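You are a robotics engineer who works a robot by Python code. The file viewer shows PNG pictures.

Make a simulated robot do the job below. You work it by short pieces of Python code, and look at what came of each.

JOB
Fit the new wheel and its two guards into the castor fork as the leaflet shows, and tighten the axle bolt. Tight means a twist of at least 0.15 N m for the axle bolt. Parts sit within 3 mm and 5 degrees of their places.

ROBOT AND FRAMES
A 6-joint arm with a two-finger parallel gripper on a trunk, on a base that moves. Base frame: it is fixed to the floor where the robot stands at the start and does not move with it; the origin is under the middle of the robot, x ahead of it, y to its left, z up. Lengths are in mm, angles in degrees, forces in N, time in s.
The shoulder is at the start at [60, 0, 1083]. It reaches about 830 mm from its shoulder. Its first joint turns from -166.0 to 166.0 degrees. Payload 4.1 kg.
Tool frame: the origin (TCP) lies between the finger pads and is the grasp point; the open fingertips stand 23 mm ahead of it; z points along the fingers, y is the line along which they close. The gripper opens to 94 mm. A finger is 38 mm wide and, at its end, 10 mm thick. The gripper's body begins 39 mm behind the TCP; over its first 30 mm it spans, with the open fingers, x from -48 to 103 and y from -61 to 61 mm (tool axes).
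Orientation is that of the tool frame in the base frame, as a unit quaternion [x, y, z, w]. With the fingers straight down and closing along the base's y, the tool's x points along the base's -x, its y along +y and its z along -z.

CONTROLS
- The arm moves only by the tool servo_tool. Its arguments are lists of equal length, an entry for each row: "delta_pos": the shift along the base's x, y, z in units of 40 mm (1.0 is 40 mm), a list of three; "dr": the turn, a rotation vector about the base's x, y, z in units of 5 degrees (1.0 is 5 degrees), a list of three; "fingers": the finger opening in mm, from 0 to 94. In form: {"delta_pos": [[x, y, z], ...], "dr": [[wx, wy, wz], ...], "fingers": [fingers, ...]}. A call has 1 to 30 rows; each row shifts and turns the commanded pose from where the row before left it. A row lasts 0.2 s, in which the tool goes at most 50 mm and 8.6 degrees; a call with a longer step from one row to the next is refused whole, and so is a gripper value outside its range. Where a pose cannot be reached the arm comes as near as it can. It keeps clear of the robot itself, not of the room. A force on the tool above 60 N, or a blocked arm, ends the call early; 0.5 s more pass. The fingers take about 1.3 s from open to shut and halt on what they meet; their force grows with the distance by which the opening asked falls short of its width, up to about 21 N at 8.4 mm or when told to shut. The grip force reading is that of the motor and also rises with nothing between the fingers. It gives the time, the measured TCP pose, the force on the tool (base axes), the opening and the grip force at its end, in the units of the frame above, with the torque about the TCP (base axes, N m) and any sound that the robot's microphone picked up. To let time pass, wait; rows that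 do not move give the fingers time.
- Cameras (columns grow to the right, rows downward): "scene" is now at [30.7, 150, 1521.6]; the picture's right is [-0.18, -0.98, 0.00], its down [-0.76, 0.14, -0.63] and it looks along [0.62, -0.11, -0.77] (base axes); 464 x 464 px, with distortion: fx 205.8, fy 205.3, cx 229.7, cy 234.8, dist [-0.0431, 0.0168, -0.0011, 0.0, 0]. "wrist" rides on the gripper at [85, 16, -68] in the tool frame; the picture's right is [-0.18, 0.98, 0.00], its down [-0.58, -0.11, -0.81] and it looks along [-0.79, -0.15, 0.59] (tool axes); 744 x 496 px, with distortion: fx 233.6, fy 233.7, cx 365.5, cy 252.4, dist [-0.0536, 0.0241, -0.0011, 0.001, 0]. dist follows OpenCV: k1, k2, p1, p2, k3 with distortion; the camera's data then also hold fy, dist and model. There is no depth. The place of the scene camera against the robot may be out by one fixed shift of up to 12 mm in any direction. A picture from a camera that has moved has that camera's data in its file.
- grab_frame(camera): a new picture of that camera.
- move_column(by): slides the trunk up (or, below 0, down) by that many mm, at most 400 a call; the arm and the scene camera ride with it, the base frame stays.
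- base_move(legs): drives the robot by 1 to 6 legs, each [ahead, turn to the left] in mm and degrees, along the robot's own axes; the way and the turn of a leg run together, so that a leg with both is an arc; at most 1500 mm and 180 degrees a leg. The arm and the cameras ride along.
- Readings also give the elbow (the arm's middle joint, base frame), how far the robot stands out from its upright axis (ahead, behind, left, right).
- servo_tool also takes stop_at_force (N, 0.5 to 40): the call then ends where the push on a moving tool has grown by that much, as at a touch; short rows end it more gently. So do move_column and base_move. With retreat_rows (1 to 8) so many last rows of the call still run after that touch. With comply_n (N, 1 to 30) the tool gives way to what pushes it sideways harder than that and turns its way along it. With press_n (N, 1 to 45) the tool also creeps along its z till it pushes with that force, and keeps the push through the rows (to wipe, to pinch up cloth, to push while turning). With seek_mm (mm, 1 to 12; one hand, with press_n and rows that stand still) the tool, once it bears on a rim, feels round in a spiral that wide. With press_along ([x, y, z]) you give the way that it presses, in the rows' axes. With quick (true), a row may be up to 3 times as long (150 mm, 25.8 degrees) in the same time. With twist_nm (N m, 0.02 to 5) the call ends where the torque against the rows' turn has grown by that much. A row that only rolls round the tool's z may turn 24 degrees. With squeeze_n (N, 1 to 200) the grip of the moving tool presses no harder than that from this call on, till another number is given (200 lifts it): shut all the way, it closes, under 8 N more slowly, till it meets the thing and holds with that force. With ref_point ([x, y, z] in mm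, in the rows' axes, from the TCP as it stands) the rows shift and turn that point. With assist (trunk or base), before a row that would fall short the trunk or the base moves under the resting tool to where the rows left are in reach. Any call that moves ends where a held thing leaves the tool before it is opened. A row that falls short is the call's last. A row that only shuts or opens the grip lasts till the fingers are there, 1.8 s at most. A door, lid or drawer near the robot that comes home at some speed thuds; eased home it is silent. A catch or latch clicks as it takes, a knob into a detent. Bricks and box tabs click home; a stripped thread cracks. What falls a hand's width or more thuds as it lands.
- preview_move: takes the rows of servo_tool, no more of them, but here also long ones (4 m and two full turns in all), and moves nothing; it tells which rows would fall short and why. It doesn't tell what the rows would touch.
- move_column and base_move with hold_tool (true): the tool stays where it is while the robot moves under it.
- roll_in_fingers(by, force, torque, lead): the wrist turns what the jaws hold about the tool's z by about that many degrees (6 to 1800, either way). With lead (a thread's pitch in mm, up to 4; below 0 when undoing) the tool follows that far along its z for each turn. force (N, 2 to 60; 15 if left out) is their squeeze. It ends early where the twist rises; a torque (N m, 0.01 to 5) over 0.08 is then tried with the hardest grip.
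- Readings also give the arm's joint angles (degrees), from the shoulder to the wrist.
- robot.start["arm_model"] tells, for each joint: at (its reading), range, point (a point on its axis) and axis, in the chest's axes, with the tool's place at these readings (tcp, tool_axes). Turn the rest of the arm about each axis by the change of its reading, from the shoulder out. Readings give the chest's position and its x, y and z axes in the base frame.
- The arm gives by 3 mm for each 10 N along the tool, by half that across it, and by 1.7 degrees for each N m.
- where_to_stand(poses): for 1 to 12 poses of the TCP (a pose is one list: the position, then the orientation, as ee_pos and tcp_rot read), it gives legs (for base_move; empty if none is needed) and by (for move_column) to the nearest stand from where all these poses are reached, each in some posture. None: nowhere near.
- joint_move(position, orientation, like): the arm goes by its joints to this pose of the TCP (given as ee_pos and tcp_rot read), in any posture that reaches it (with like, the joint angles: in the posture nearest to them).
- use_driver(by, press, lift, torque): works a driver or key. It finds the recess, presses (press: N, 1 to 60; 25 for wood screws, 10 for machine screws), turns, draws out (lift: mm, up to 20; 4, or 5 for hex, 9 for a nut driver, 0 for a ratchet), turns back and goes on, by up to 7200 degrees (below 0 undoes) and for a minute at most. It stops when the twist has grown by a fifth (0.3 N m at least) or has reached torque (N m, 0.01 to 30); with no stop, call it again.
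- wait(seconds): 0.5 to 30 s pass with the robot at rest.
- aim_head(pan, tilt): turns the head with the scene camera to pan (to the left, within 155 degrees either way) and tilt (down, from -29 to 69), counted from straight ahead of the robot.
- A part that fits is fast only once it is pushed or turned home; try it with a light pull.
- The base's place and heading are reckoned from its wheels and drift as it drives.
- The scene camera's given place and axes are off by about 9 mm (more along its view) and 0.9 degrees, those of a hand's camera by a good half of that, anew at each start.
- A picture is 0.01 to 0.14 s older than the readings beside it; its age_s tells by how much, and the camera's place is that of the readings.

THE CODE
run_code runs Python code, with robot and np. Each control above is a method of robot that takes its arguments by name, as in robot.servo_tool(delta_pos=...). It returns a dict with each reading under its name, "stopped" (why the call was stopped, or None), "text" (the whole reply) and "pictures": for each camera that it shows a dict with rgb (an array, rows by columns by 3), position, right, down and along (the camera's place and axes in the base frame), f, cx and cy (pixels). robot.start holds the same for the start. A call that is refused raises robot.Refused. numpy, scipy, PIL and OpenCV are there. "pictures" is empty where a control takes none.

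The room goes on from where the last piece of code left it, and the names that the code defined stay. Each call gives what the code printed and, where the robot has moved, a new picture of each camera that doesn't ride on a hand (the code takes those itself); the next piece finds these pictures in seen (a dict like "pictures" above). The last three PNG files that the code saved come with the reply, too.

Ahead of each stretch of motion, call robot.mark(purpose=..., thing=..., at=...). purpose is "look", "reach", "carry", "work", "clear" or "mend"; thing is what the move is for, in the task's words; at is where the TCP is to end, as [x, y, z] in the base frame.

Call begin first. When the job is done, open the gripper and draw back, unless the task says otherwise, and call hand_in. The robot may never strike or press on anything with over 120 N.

Request:
begin()

```text
The code runs in /workdir/runs/start0.
time_s: 0.0
ee_pos: [377.2, -208.1, 1139.2]
tcp_rot: [0.0, 1.0, 0.0, 0.0]
ft_force: [0.2, -0.5, 0.9]
moment: [0.0, -0.02, -0.01]
grip_width: 93.8
gripper_force: 0.2
joint angles: [33.1, 2.2, 0.0, 106.9, 0.0, 70.8, -33.1]
elbow: [100.9, -27.1, 1396.2]
trunk travel left (down, up): [-513.0, 77.0]
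robot x, y, heading: [0.8, 2.4, -0.2]
stands out: [428.0, 255.0, 276.0, 268.0]
chest position: [-0.6, -0.3, 1084.5]
chest axes: [[1.0, 0.0, 0.0], [0.0, 1.0, 0.0], [0.0, 0.0, 1.0]]
head pan, tilt: [-10.2, 50.6]
at 0 s; pictures: scene
```

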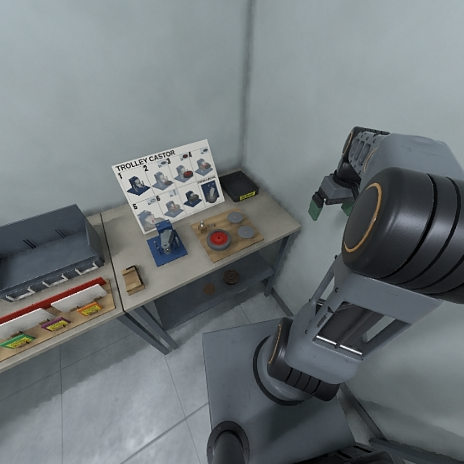

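```python
from PIL import Image
import cv2, json
print({k:v for k,v in robot.start.items() if k not in('pictures',)})
s=robot.grab_frame(camera='scene'); w=robot.grab_frame(camera='wrist')
ps=s['pictures']['scene']; pw=w['pictures']['wrist']
print({k:v for k,v in ps.items() if k!='rgb'}); print({k:v for k,v in pw.items() if k!='rgb'})
Image.fromarray(ps['rgb']).crop((100,120,310,310)).resize((1260,1140),Image.BICUBIC).save('s.png')
Image.fromarray(pw['rgb']).resize((1488,992),Image.BICUBIC).save('w.png')
```

```text
{'stopped': None, 'text': 'time_s: 0.0\nee_pos: [377.2, -208.1, 1139.2]\ntcp_rot: [0.0, 1.0, 0.0, 0.0]\nft_force: [0.2, -0.5, 0.9]\nmoment: [0.0, -0.02, -0.01]\ngrip_width: 93.8\ngripper_force: 0.2\njoint angles: [33.1, 2.2, 0.0, 106.9, 0.0, 70.8, -33.1]\nelbow: [100.9, -27.1, 1396.2]\ntrunk travel left (down, up): [-513.0, 77.0]\nrobot x, y, heading: [0.8, 2.4, -0.2]\nstands out: [428.0, 255.0, 276.0, 268.0]\nchest position: [-0.6, -0.3, 1084.5]\nchest axes: [[1.0, 0.0, 0.0], [0.0, 1.0, 0.0], [0.0, 0.0, 1.0]]\nhead pan, tilt: [-10.2, 50.6]', 'time_s': 0.0, 'ee_pos': [377.2, -208.1, 1139.2], 'tcp_rot': [0.0, 1.0, 0.0, 0.0], 'ft_force': [0.2, -0.5, 0.9], 'moment': [0.0, -0.02, -0.01], 'grip_width': 93.8, 'gripper_force': 0.2, 'joint angles': [33.1, 2.2, 0.0, 106.9, 0.0, 70.8, -33.1], 'elbow': [100.9, -27.1, 1396.2], 'trunk travel left (down, up)': [-513.0, 77.0], 'robot x, y, heading': [0.8, 2.4, -0.2], 'stands out': [428.0, 255.0, 276.0, 268.0], 'chest position': [-0.6, -0.3, 1084.5], 'chest axes': [[1.0, 0.0, 0.0], [0.0, 1.0, 0.0], [0.0, 0.0, 1.0]], 'head pan, tilt': [-10.2, 50.6], 'arm_model': {'at': [33.13, 2.24, 0.0, 106.94, -0.01, 70.83, -33.13], 'range': [[-164.0, 164.0], [-84.0, 118.0], [0.0, 0.0], [2.0, 147.0], [-164.0, 164.0], [-115.0, 115.0], [-172.0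, 172.0]], 'point': [[60.0, 0.0, -160.8], [60.0, 0.0, 0.1], [63.1, -2.0, 93.6], [100.5, -26.5, 310.6], [195.8, -88.6, 309.4], [376.9, -206.8, 234.2], [376.9, -206.8, 164.2]], 'axis': [[0.0, 0.0, -1.0], [0.5465, 0.8374, 0.0], [0.0, 0.0, 0.0], [0.5465, 0.8374, 0.0], [0.791, -0.5162, -0.3285], [0.5465, 0.8375, -0.0001], [-0.0001, 0.0, -1.0]], 'slides': [False, False, False, False, False, False, False], 'tcp': [376.9, -206.8, 57.2], 'tool_axes': [[-1.0, -0.0001, 0.0001], [-0.0001, 1.0, 0.0], [-0.0001, 0.0, -1.0]]}}
{'position': array([  30.7,  150. , 1521.6]), 'right': array([-0.1776, -0.9841,  0.    ]), 'down': array([-0.7603,  0.1372, -0.6348]), 'along': array([ 0.6247, -0.1128, -0.7726]), 'f': 205.8, 'cx': 229.7, 'cy': 234.8, 'fy': 205.3, 'dist': array([-0.0431,  0.0168, -0.0011,  0.    ,  0.    ]), 'model': 'radial', 'age_s': 0.044}
{'position': array([ 291.6, -191. , 1209.1]), 'right': array([1.850e-01, 9.827e-01, 8.000e-04]), 'down': array([ 0.5813, -0.1101,  0.8063]), 'along': array([ 0.7924, -0.1487, -0.5916]), 'f': 233.6, 'cx': 365.5, 'cy': 252.4, 'fy': 233.7, 'dist': array([-0.0536,  0.0241, -0.0011,  0.001 ,  0.    ]), 'model': 'radial', 'age_s': 0.04}
at 0 s; pictures: s.png, w.png
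```

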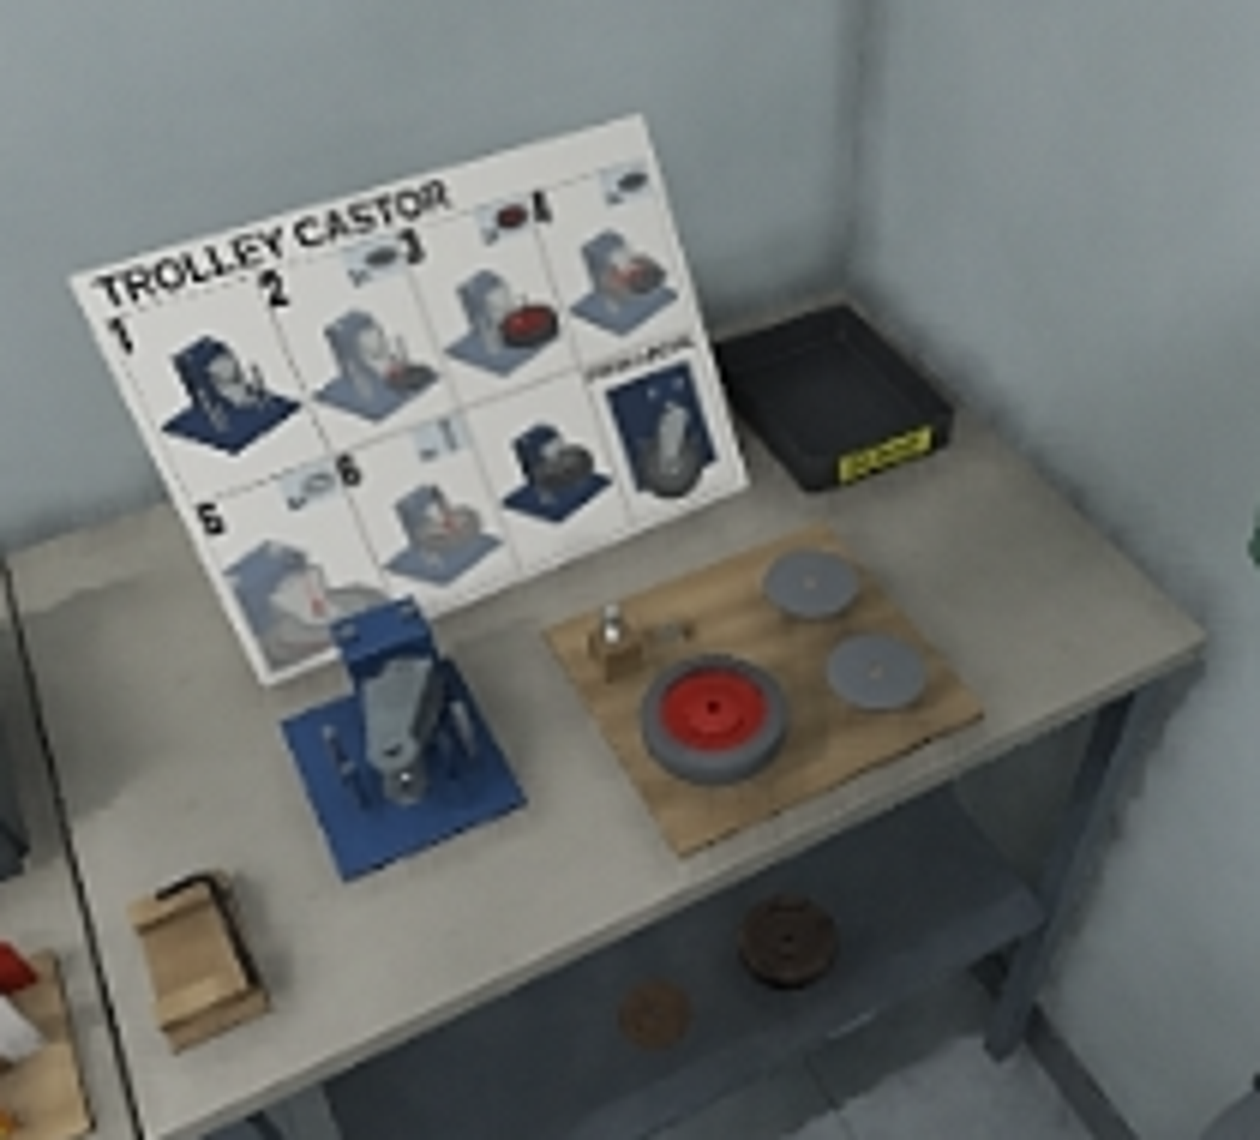

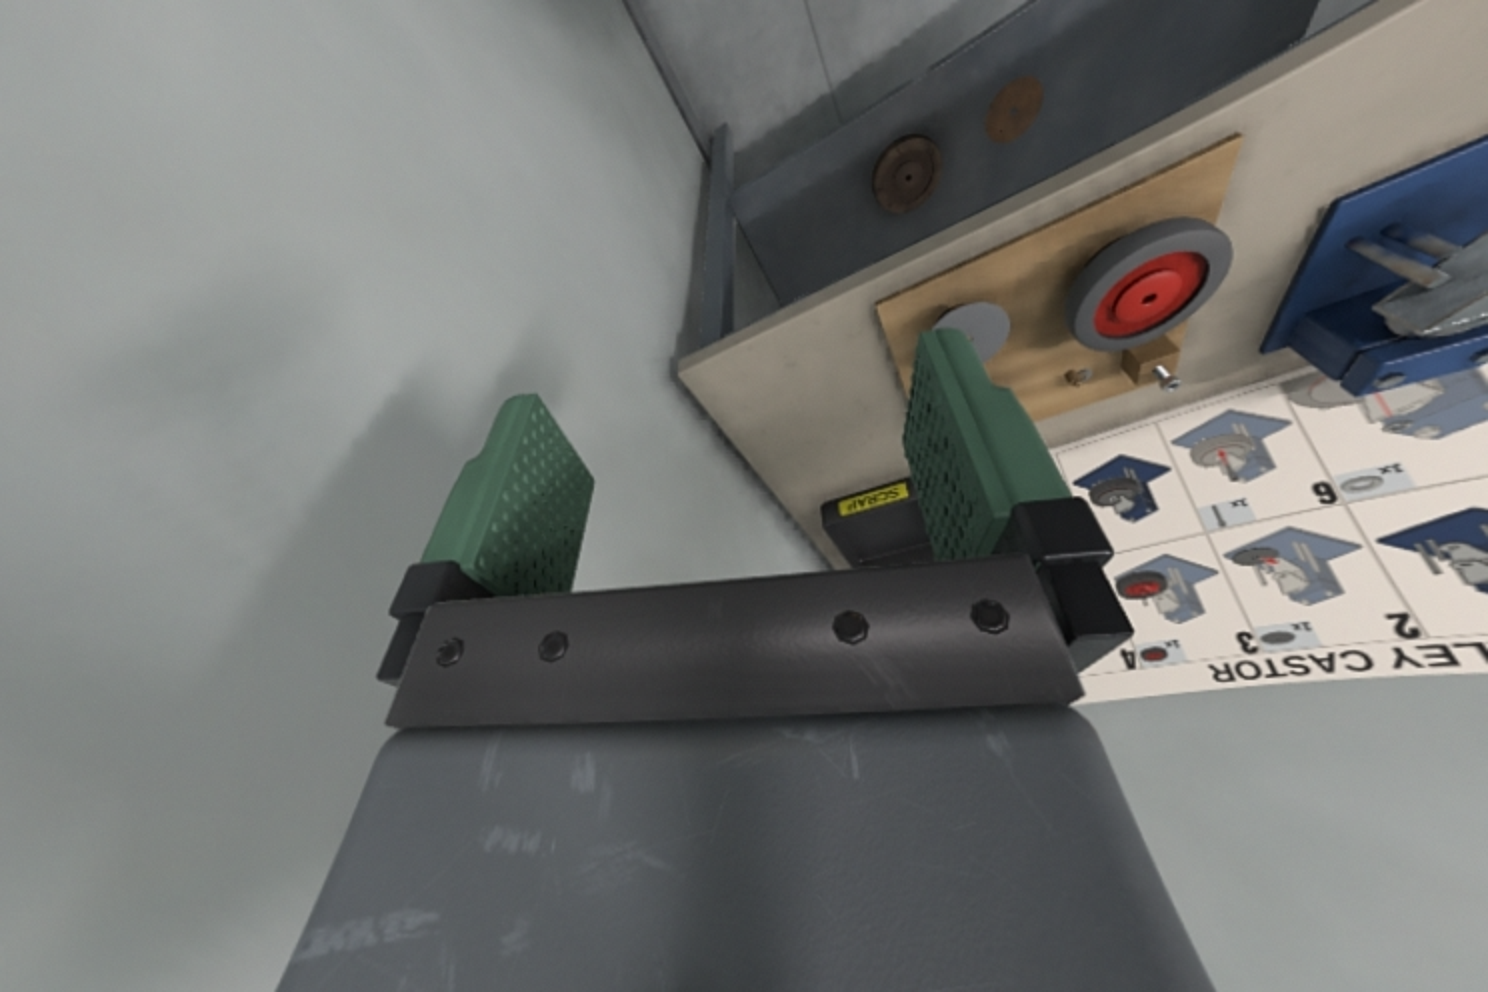

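```python
def K(p): return np.array([[p['f'],0,p['cx']],[0,p['fy'],p['cy']],[0,0,1.]])
def Rc(p): return np.array([p['right'],p['down'],p['along']]).T
def ray(p,u,v):
    q=cv2.undistortPointsIter(np.array([[[u,v]]],float),K(p),np.array(p['dist'],float),None,None,(3,100,1e-10))[0,0]
    d=Rc(p)@np.array([q[0],q[1],1.]); return d/np.linalg.norm(d)
def hit(p,u,v,z):
    d=ray(p,u,v); o=np.array(p['position']); return o+d*(z-o[2])/d[2]
def proj(p,X):
    X=np.atleast_2d(np.array(X,float)); c=(X-p['position'])@Rc(p)
    return cv2.projectPoints(c,np.zeros(3),np.zeros(3),K(p),np.array(p['dist'],float))[0][:,0]
def tri(obs):
    A=np.zeros((3,3));b=np.zeros(3)
    for p,u,v in obs:
        d=ray(p,u,v);M=np.eye(3)-np.outer(d,d);A+=M;b+=M@p['position']
    X=np.linalg.solve(A,b)
    return X,[np.round(proj(p,X)[0]-[u,v],1) for p,u,v in obs]
def grab(cam,n=6):
    L=[robot.grab_frame(camera=cam)['pictures'][cam] for i in range(n)]
    p=dict(L[-1]); p['rgb']=np.clip(np.mean([l['rgb'].astype(float) for l in L],0)+.5,0,255).astype(np.uint8); return p
def crop(p,box,s,name,grid=True):
    from PIL import ImageDraw
    im=Image.fromarray(p['rgb']).crop(box).resize(((box[2]-box[0])*s,(box[3]-box[1])*s),Image.BICUBIC)
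    if grid:
        d=ImageDraw.Draw(im); st=10 if s>=6 else (20 if s>=3 else 50)
        for u in range((box[0]//st+1)*st,box[2],st):
            x=(u-box[0]+.5)*s; d.line([x,0,x,8],fill='yellow'); d.text((x+2,8),str(u),fill='yellow')
        for v in range((box[1]//st+1)*st,box[3],st):
            y=(v-box[1]+.5)*s; d.line([0,y,8,y],fill='yellow'); d.text((10,y-5),str(v),fill='yellow')
    im.save(name); return im
np.set_printoptions(precision=1,suppress=True)
S=lambda x,y:(ps,100+x/6-.5,120+y/6-.5)
W=lambda x,y:(pw,x/2-.5,y/2-.5)
for n,a,b in [('wheel',(712,707),(1149,297)),('tablecorner',(1205,632),(678,363)),('tray FR',(985,713),(877,303)),('tray FL',(683,855),(1241,134)),('bolt',(612,612),(1172,383)),('jig FR',(527,800),(1335,200)),('oldwheel',(789,938),(908,177)),('pin',(685,630),(1075,378))]:
    print(n,tri([S(*a),W(*b)]))
ps=grab('scene',12);pw=grab('wrist',12)
crop(ps,(105,132,235,242),11,'s.png')
im=Image.fromarray(pw['rgb']).crop((520,170,744,360)).rotate(180).resize((224*6,190*6),Image.BICUBIC);im.save('w.png')
crop(ps,(115,200,275,300),9,'s2.png')
```

```text
wheel (array([550.9, 102.6, 862.1]), [array([0.3, 1.5]), array([-0.1,  4.2])])
tablecorner (array([ 609.9, -305.7,  783.3]), [array([1.3, 2.8]), array([2.8, 6.3])])
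tray FR (array([555.1, -99.8, 804.1]), [array([0.5, 1.5]), array([0.9, 3.9])])
tray FL (array([465.2, 135.5, 818.1]), [array([0.5, 1.5]), array([-0.4,  5.3])])
bolt (array([642.9, 162. , 870.5]), [array([0.2, 1.6]), array([-0.3,  3.7])])
jig FR (array([530. , 236.2, 813.7]), [array([0.4, 1.6]), array([-0.9,  5.2])])
oldwheel (array([616.2,  31.2, 382.9]), [array([0.8, 1.5]), array([1.1, 3.4])])
pin (array([668.3, 109.4, 816.4]), [array([0.1, 1. ]), array([-0.1,  2.3])])
at 0 s; pictures: s.png, w.png, s2.png
```

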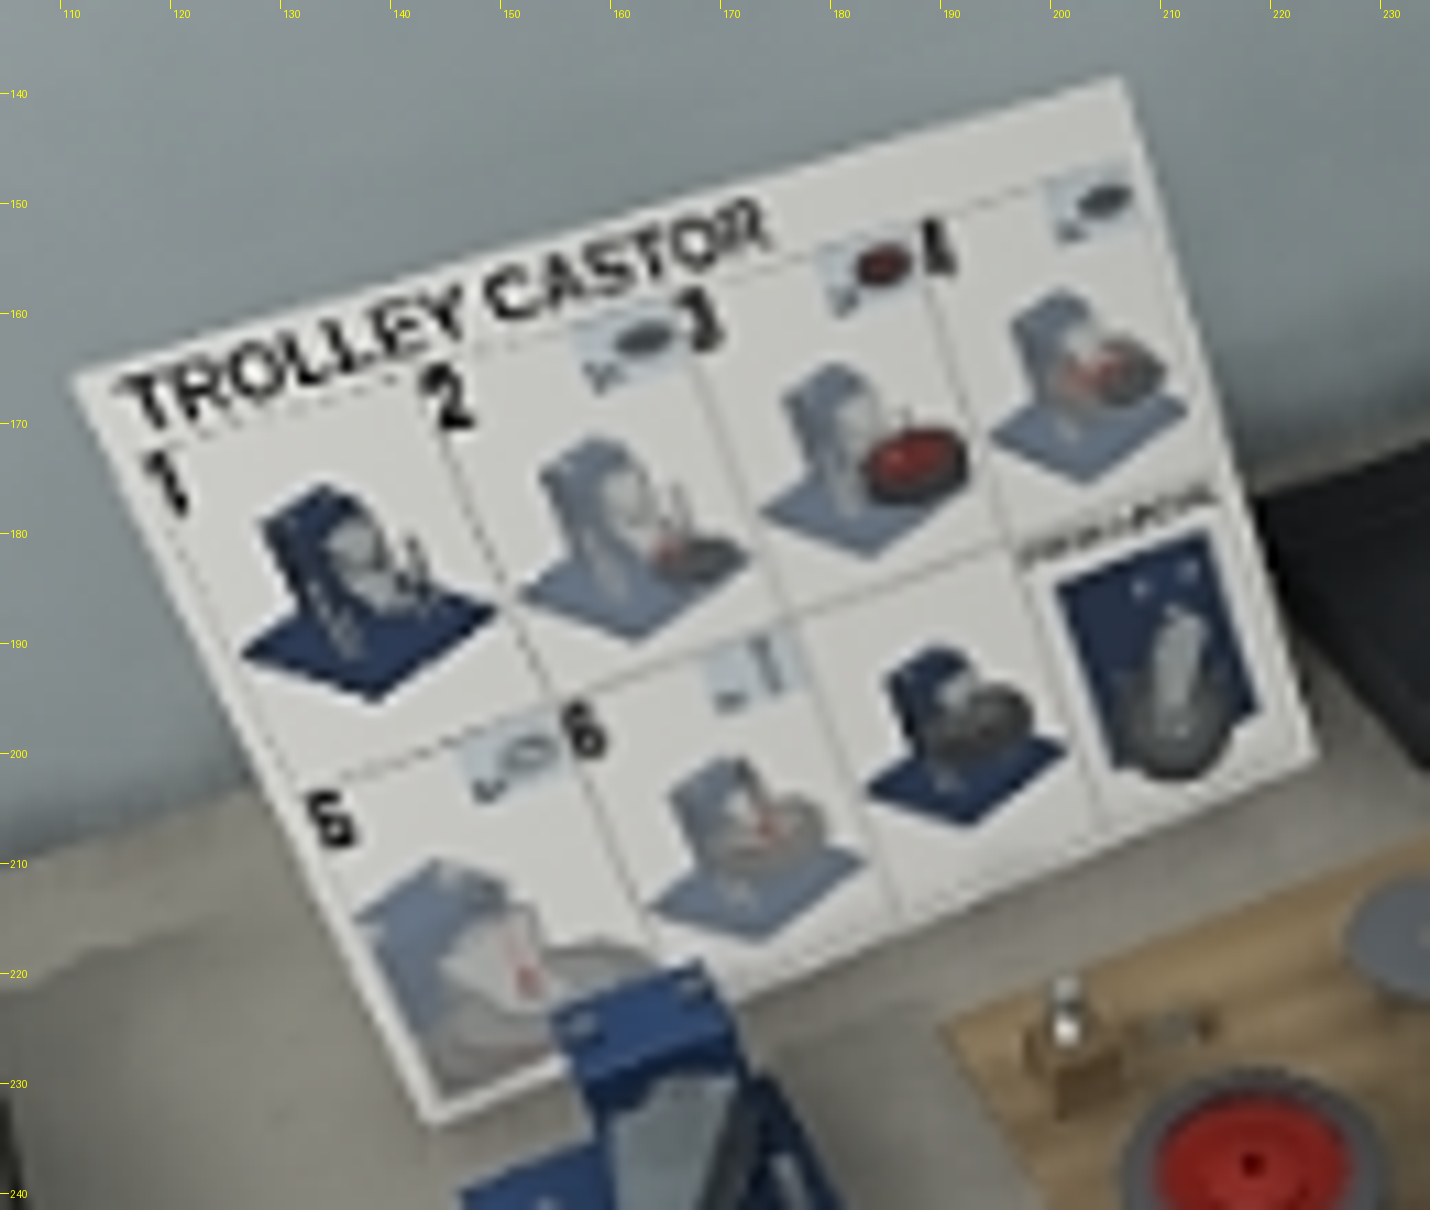

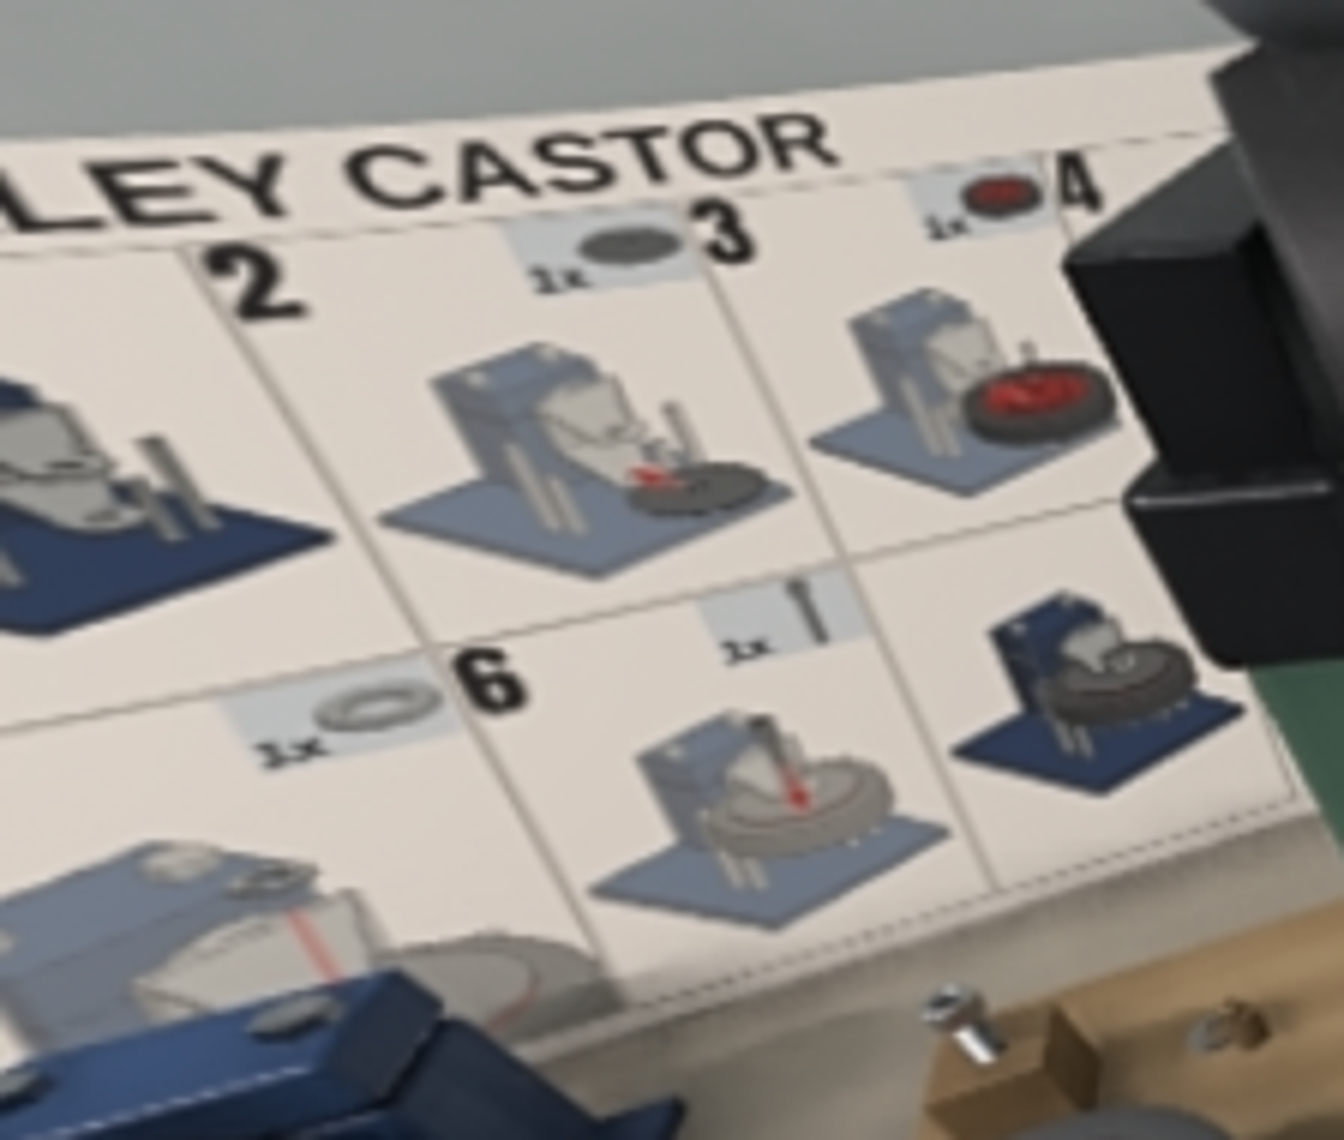

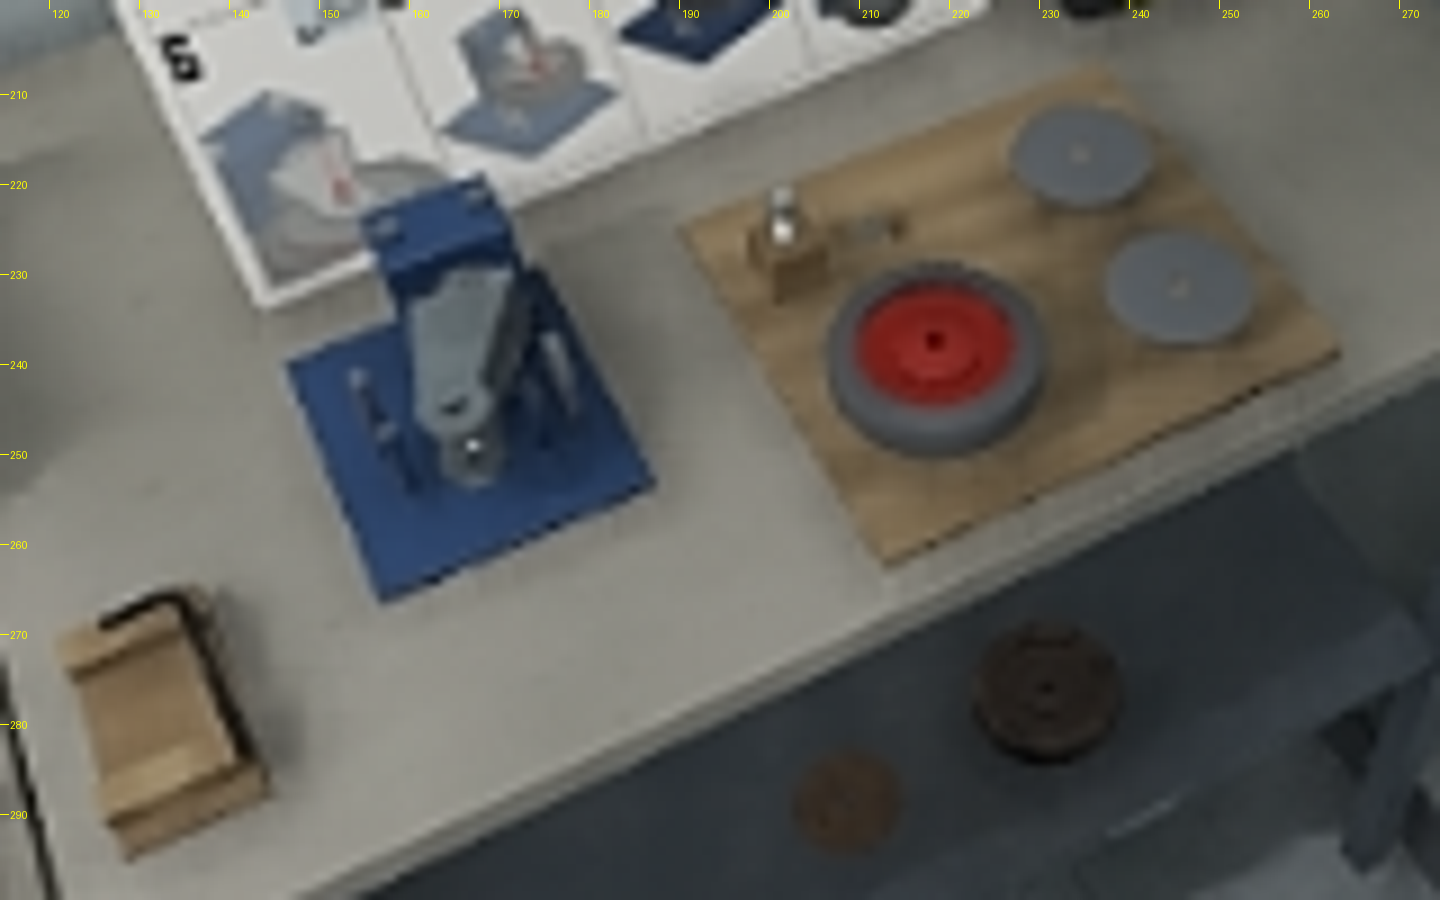

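```python
def ortho(p,z,x0,x1,y0,y1,s,name,step=50):
    from PIL import ImageDraw
    xs=np.arange(x1,x0,-1/s);ys=np.arange(y1,y0,-1/s)
    X,Y=np.meshgrid(xs,ys,indexing='ij')
    P=np.stack([X,Y,np.full_like(X,z)],-1).reshape(-1,3)
    uv=fproj(p,P).reshape(len(xs),len(ys),2).astype(np.float32)
    im=Image.fromarray(cv2.remap(p['rgb'],uv[...,0],uv[...,1],cv2.INTER_CUBIC)); d=ImageDraw.Draw(im)
    for x in range(int(np.ceil(x0/step))*step,int(x1),step):
        d.text((2,(x1-x)*s-5),str(x),fill='yellow')
        for y in range(int(np.ceil(y0/step))*step,int(y1),step):
            a,b=(y1-y)*s,(x1-x)*s; d.line([a-3,b,a+3,b],fill='yellow');d.line([a,b-3,a,b+3],fill='yellow')
    for y in range(int(np.ceil(y0/step))*step,int(y1),step): d.text(((y1-y)*s-8,2),str(y),fill='yellow')
    im.save(name); return im
def fproj(p,X):
    c=(np.atleast_2d(X)-p['position'])@Rc(p); z=np.maximum(c[:,2],1e-3); x=c[:,0]/z;y=c[:,1]/z
    k1,k2,p1,p2,k3=p['dist']; r=x*x+y*y; g=1+k1*r+k2*r*r+k3*r**3
    return np.stack([p['f']*(x*g+2*p1*x*y+p2*(r+2*x*x))+p['cx'],p['fy']*(y*g+p1*(r+2*y*y)+2*p2*x*y)+p['cy']],-1)
ortho(ps,810,200,900,-350,650,1.4,'o.png')
ps0,pw0=ps,pw
for u,v in [(203,333),(280,319),(211,425)]: print(hit(ps,u,v,300),hit(ps,u,v,400))
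```

```text
[347.6 243.5 300. ] [321.7 235.9 400. ]
[ 344.  -202.5  300. ] [ 318.4 -173.7  400. ]
[-43.6 247.5 300. ] [-37.5 239.5 400. ]
at 0 s; pictures: o.png
```

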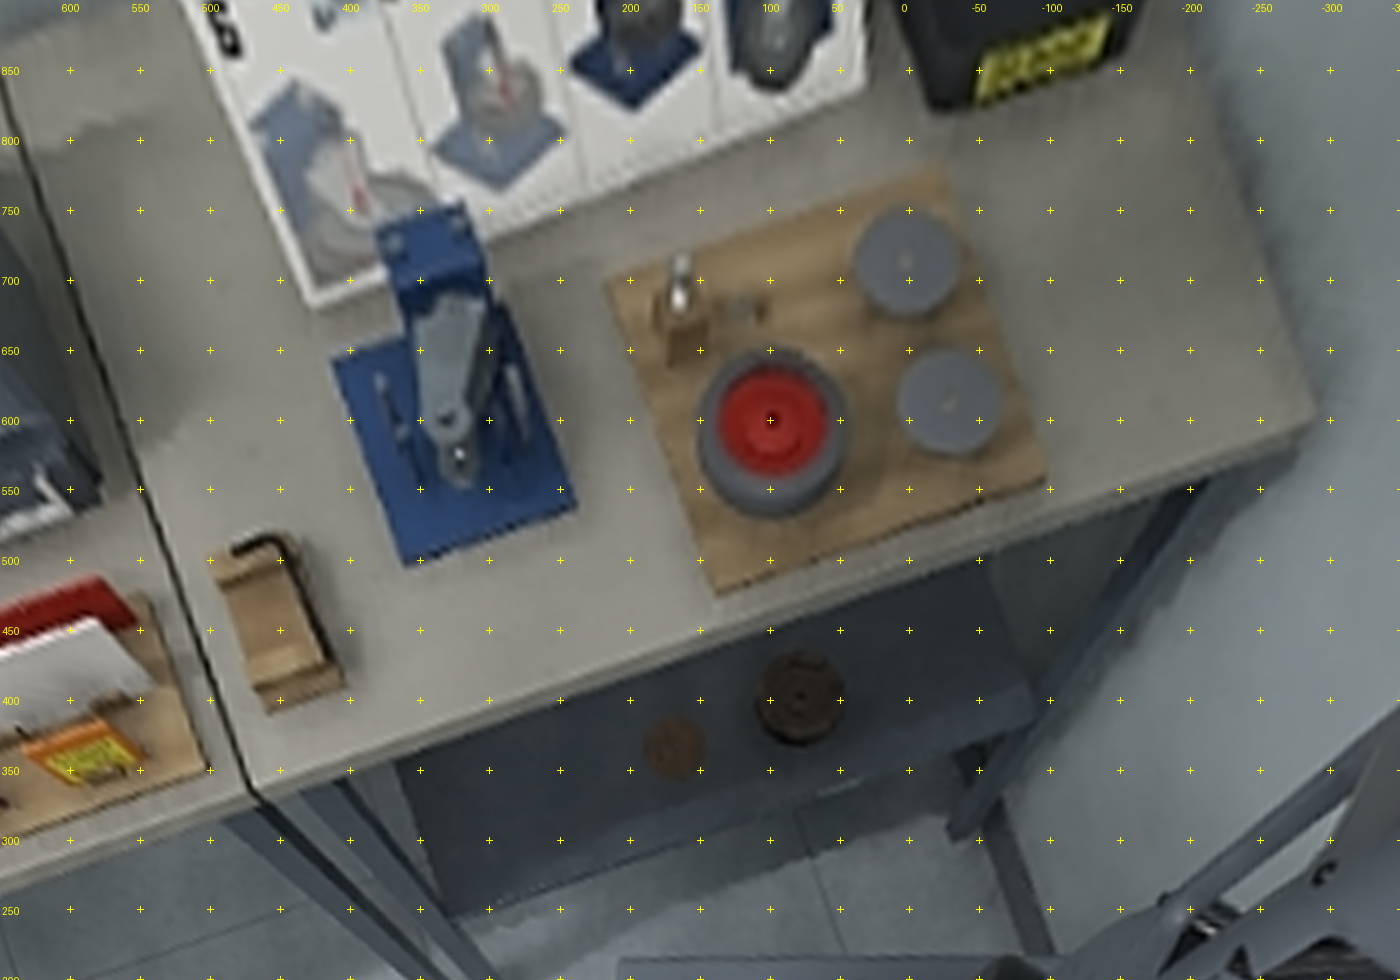

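```python
crop(pw,(610,50,744,210),8,'a.png')
crop(pw,(440,70,630,220),7,'b.png')
```

```text
at 0 s; pictures: a.png, b.png
```

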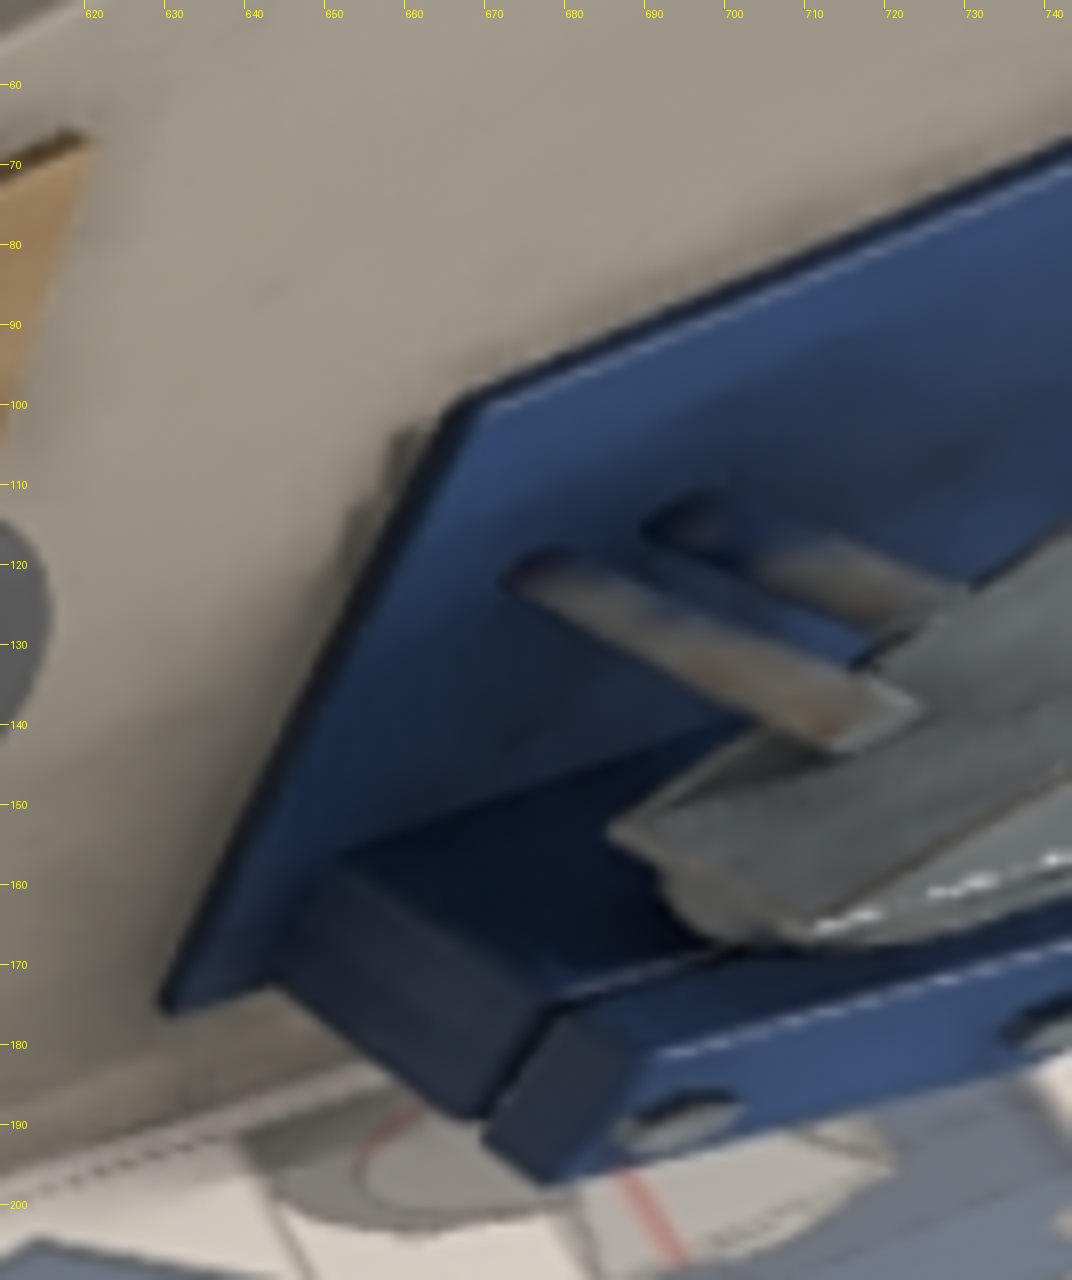

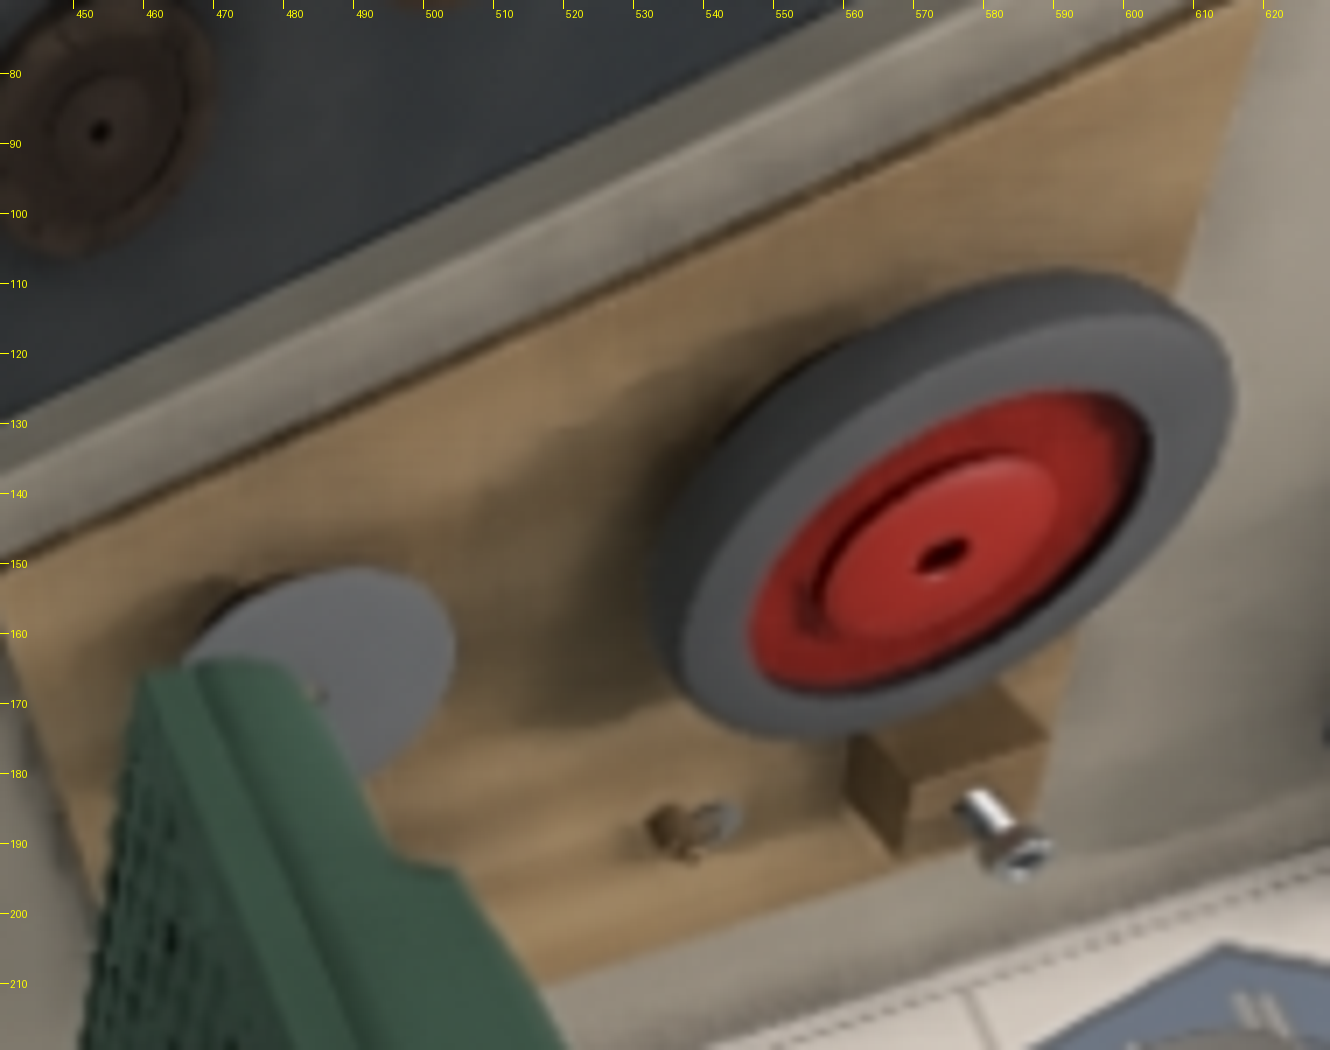

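```python
from scipy.spatial.transform import Rotation as Rot, Slerp
def Rdown(yaw=0): return Rot.from_euler('z',yaw,degrees=True)*Rot.from_quat([0,1,0,0])
def Rside(yaw=0,sgn=1,pitch=0):
    # tool z along heading, y vertical (sgn=1: y up)
    z=np.array([1.,0,0]);y=np.array([0,0,1.*sgn]);x=np.cross(y,z)
    return Rot.from_euler('z',yaw,degrees=True)*Rot.from_euler('y',pitch,degrees=True)*Rot.from_matrix(np.array([x,y,z]).T)
P=lambda p,R:[float(a) for a in list(p)+list(R.as_quat())]
poses=[P([600,-30,845],Rdown()),P([705,0,845],Rdown()),P([545,320,880],Rdown(-8)),P([660,115,850],Rdown()),P([650,162,960],Rdown()),P([440,430,850],Rdown(20)),P([525,100,845],Rside(10,1)),P([505,325,880],Rside(-8,1))]
print(robot.where_to_stand(poses=poses)['text'])
for q in poses: print(robot.where_to_stand(poses=[q])['text'])
```

```text
legs: [[0.0, 45.0], [106.1, 0.0], [0.0, -45.0]]
by: 0.0
legs: [[75.0, 0.0]]
by: 0.0
legs: [[150.0, 0.0]]
by: 0.0
legs: [[75.0, 0.0]]
by: 0.0
legs: [[150.0, 0.0]]
by: 0.0
legs: [[0.0, 45.0], [106.1, 0.0], [0.0, -45.0]]
by: 0.0
legs: [[0.0, -90.0], [-75.0, 0.0], [0.0, 90.0]]
by: 0.0
legs: []
by: 0.0
legs: []
by: 0.0
at 0 s; pictures: scene
```

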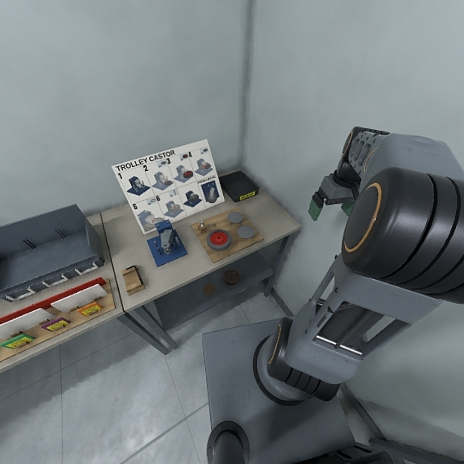

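```python
from scipy.optimize import least_squares
AM=robot.start['arm_model']
def FK(q):
    T=np.eye(4);pts=[]
    for i in range(7):
        a=np.array(AM['axis'][i]);p=np.array(AM['point'][i]);pts.append(T[:3,:3]@p+T[:3,3])
        if i==2: continue
        R=Rot.from_rotvec(a/np.linalg.norm(a)*np.radians(q[i]-AM['at'][i])).as_matrix();M=np.eye(4);M[:3,:3]=R;M[:3,3]=p-R@p;T=T@M
    return T[:3,:3]@AM['tcp']+T[:3,3],T[:3,:3]@np.array(AM['tool_axes']).T,np.array(pts)
def IK(p,R,q0=None,base=(0,0,0),cz=1084):
    B=Rot.from_euler('z',base[2],degrees=True)
    p=B.inv().apply(np.array(p)-[base[0],base[1],cz]);R=(B.inv()*R).as_matrix()
    idx=[0,1,3,4,5,6];rg=np.array(AM['range'])[idx]
    def f(x):
        q=np.zeros(7);q[idx]=x;a,b,_=FK(q);return np.r_[a-p,200*Rot.from_matrix(b@R.T).as_rotvec()]
    r=least_squares(f,np.clip(np.array(AM['at'] if q0 is None else q0,float)[idx],rg[:,0]+.1,rg[:,1]-.1),bounds=(rg[:,0],rg[:,1]));q=np.zeros(7);q[idx]=r.x
    return q,round(float(np.linalg.norm(r.fun)),1)
last=robot.start
def prev(p,R):
    R0=Rot.from_quat(last['tcp_rot'])
    return robot.preview_move(delta_pos=[list((np.array(p)-last['ee_pos'])/40)],dr=[list(np.degrees((R*R0.inv()).as_rotvec())/5)],fingers=[94])['text']
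for q in poses: print(q[:3],IK(q[:3],Rot.from_quat(q[3:])),prev(q[:3],Rot.from_quat(q[3:])))
```

```text
[600.0, -30.0, 845.0] (array([ 3.2, 55. ,  0. , 79.9, -0. , 45.2, -3.2]), 0.0) every row is in reach
[705.0, 0.0, 845.0] (array([ 0. , 81.5,  0. , 27. , -0. , 71.5,  0. ]), 0.0) every row is in reach
[545.0, 320.0, 880.0] (array([-33.4,  57.9,   0. ,  66.9,  -0. ,  55.2,  41.4]), 0.0) every row is in reach
[660.0, 115.0, 850.0] (array([-10.8,  67.9,   0. ,  52.8,  -0. ,  59.3,  10.9]), 0.0) every row is in reach
[650.0, 162.0, 960.0] (array([-15.4,  57.8,   0. ,  52.5,  -0. ,  69.7,  15.4]), 0.0) every row is in reach
[440.0, 430.0, 850.0] (array([-48.5,  59.9,   0. ,  68.8,  -0. ,  51.3,  28.5]), 0.0) every row is in reach
[525.0, 100.0, 845.0] (array([ -4.4,  65. ,   0. , 120.7, 164. ,  95.7, -91.6]), 39.2) would fall short: row 1 (row 1: joint 4 at its end (1 is at the shoulder); short by 58.0 mm and 15.0 degrees; another posture of the arm reaches the last pose; with assist the robot looks for a place from which the rows are in reach)
[505.0, 325.0, 880.0] (array([-52.4,  64.4,   0. ,  96.5,  61.7, -80.7,  73.2]), 0.0) would fall short: row 1 (row 1: joint 3, 4 at its end (1 is at the shoulder); short by 272.0 mm and 56.0 degrees; another posture of the arm reaches the last pose; with assist the robot looks for a place from which the rows are in reach)
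at 0 s; pictures: scene
```

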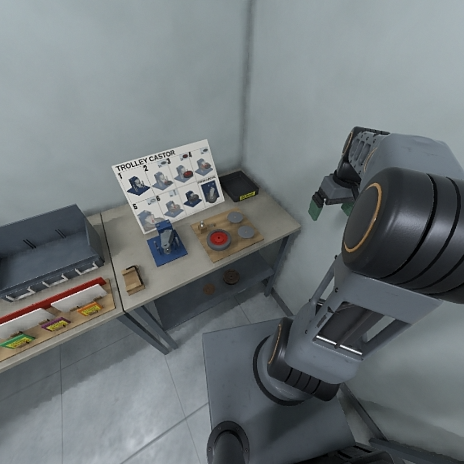

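```python
LOG=[]
def show(r):
    global last
    last=r
    print('t',r['time_s'],'stop:',r['stopped'],'pos',r['ee_pos'],'rot',r['tcp_rot'],'F',r['ft_force'],'M',r['moment'],'w',r['grip_width'],'gf',r['gripper_force'],'q',r['joint angles'],'chest',r['chest position'])
    known=('time_s','ee_pos','tcp_rot','ft_force','moment','grip_width','gripper_force','joint angles','elbow','trunk travel','robot x','stands out','chest','head pan')
    for l in r['text'].split('\n'):
        if not l.startswith(known): print('   >',l)
    return r
def cur(): return np.array(last['ee_pos'],float),Rot.from_quat(last['tcp_rot'])
def rows_for(way,f0,f1,v=35,w=6,nmin=2,blend=0,start=None):
    p0,R0=start or cur()
    Ps=[p0]+[np.array(a,float) for a,_ in way];Rs=[R0]
    for _,R in way: Rs.append(R if R is not None else Rs[-1])
    c=np.r_[0,np.cumsum([max(np.linalg.norm(Ps[i+1]-Ps[i])/v,np.degrees((Rs[i+1]*Rs[i].inv()).magnitude())/w,1e-3) for i in range(len(way))])]
    n=max(nmin,int(np.ceil(c[-1]))+(2 if c[-1]>1.5 else 0))
    sp=np.minimum(np.minimum(np.arange(1,n+1),np.arange(n,0,-1)),3.);s=np.minimum(np.r_[0,np.cumsum(sp)]/sp.sum()*c[-1],c[-1])
    PP=np.stack([np.interp(s,c,[p[k] for p in Ps]) for k in range(3)],1);RR=Slerp(c,Rot.concatenate(Rs))(s)
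    for _ in range(blend): PP[1:-1]=(PP[:-2]+2*PP[1:-1]+PP[2:])/4
    return dict(delta_pos=(np.diff(PP,axis=0)/40).tolist(),dr=[(np.degrees((RR[i+1]*RR[i].inv()).as_rotvec())/5).tolist() for i in range(n)],fingers=[float(f1)]*n)
FING=94
def go(way,f=None,v=35,w=6,nmin=2,blend=0,start=None,**kw):
    global FING
    if f is None:f=FING
    R=rows_for(way,FING,f,v,w,nmin,blend,start);FING=f
    return show(robot.servo_tool(**R,**kw))
V={}
def snap(name,n=8):
    p=grab('wrist',n);p['tcp'],p['R']=cur();p['w']=last['grip_width'];V[name]=p
    Image.fromarray(p['rgb']).resize((1488,992),Image.BICUBIC).save(name+'.png');return p
pw0['tcp'],pw0['R']=cur();pw0['w']=93.8;V['v0']=pw0
robot.mark(purpose='reach',thing='first guard',at=[600,-30,845])
go([([500,-60,1000],Rdown(15))]);snap('v1')
go([([595,-28,915],Rdown(10))]);snap('v2')
```

```text
t 2.4 stop: None pos [499.6, -57.5, 1000.7] rot [-0.13, 0.991, -0.001, 0.0] F [0.2, 0.7, -0.3] M [0.01, 0.0, -0.04] w 93.8 gf 0.1 q [7.5, 23.0, 0.0, 104.8, -0.1, 52.1, -22.4] chest [-0.7, -0.3, 1084.5]
   > joints allow a turn about the tool's z of: [190.0, -150.0]
t 4.0 stop: None pos [592.9, -28.3, 915.1] rot [-0.09, 0.996, 0.003, -0.003] F [0.1, 0.3, 0.0] M [0.0, -0.02, -0.02] w 93.8 gf 0.1 q [3.1, 45.9, 0.0, 82.6, 0.3, 51.7, -13.6] chest [-0.7, -0.2, 1084.5]
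   > joints allow a turn about the tool's z of: [180.0, -160.0]
at 4 s; pictures: scene, v1.png, v2.png
```

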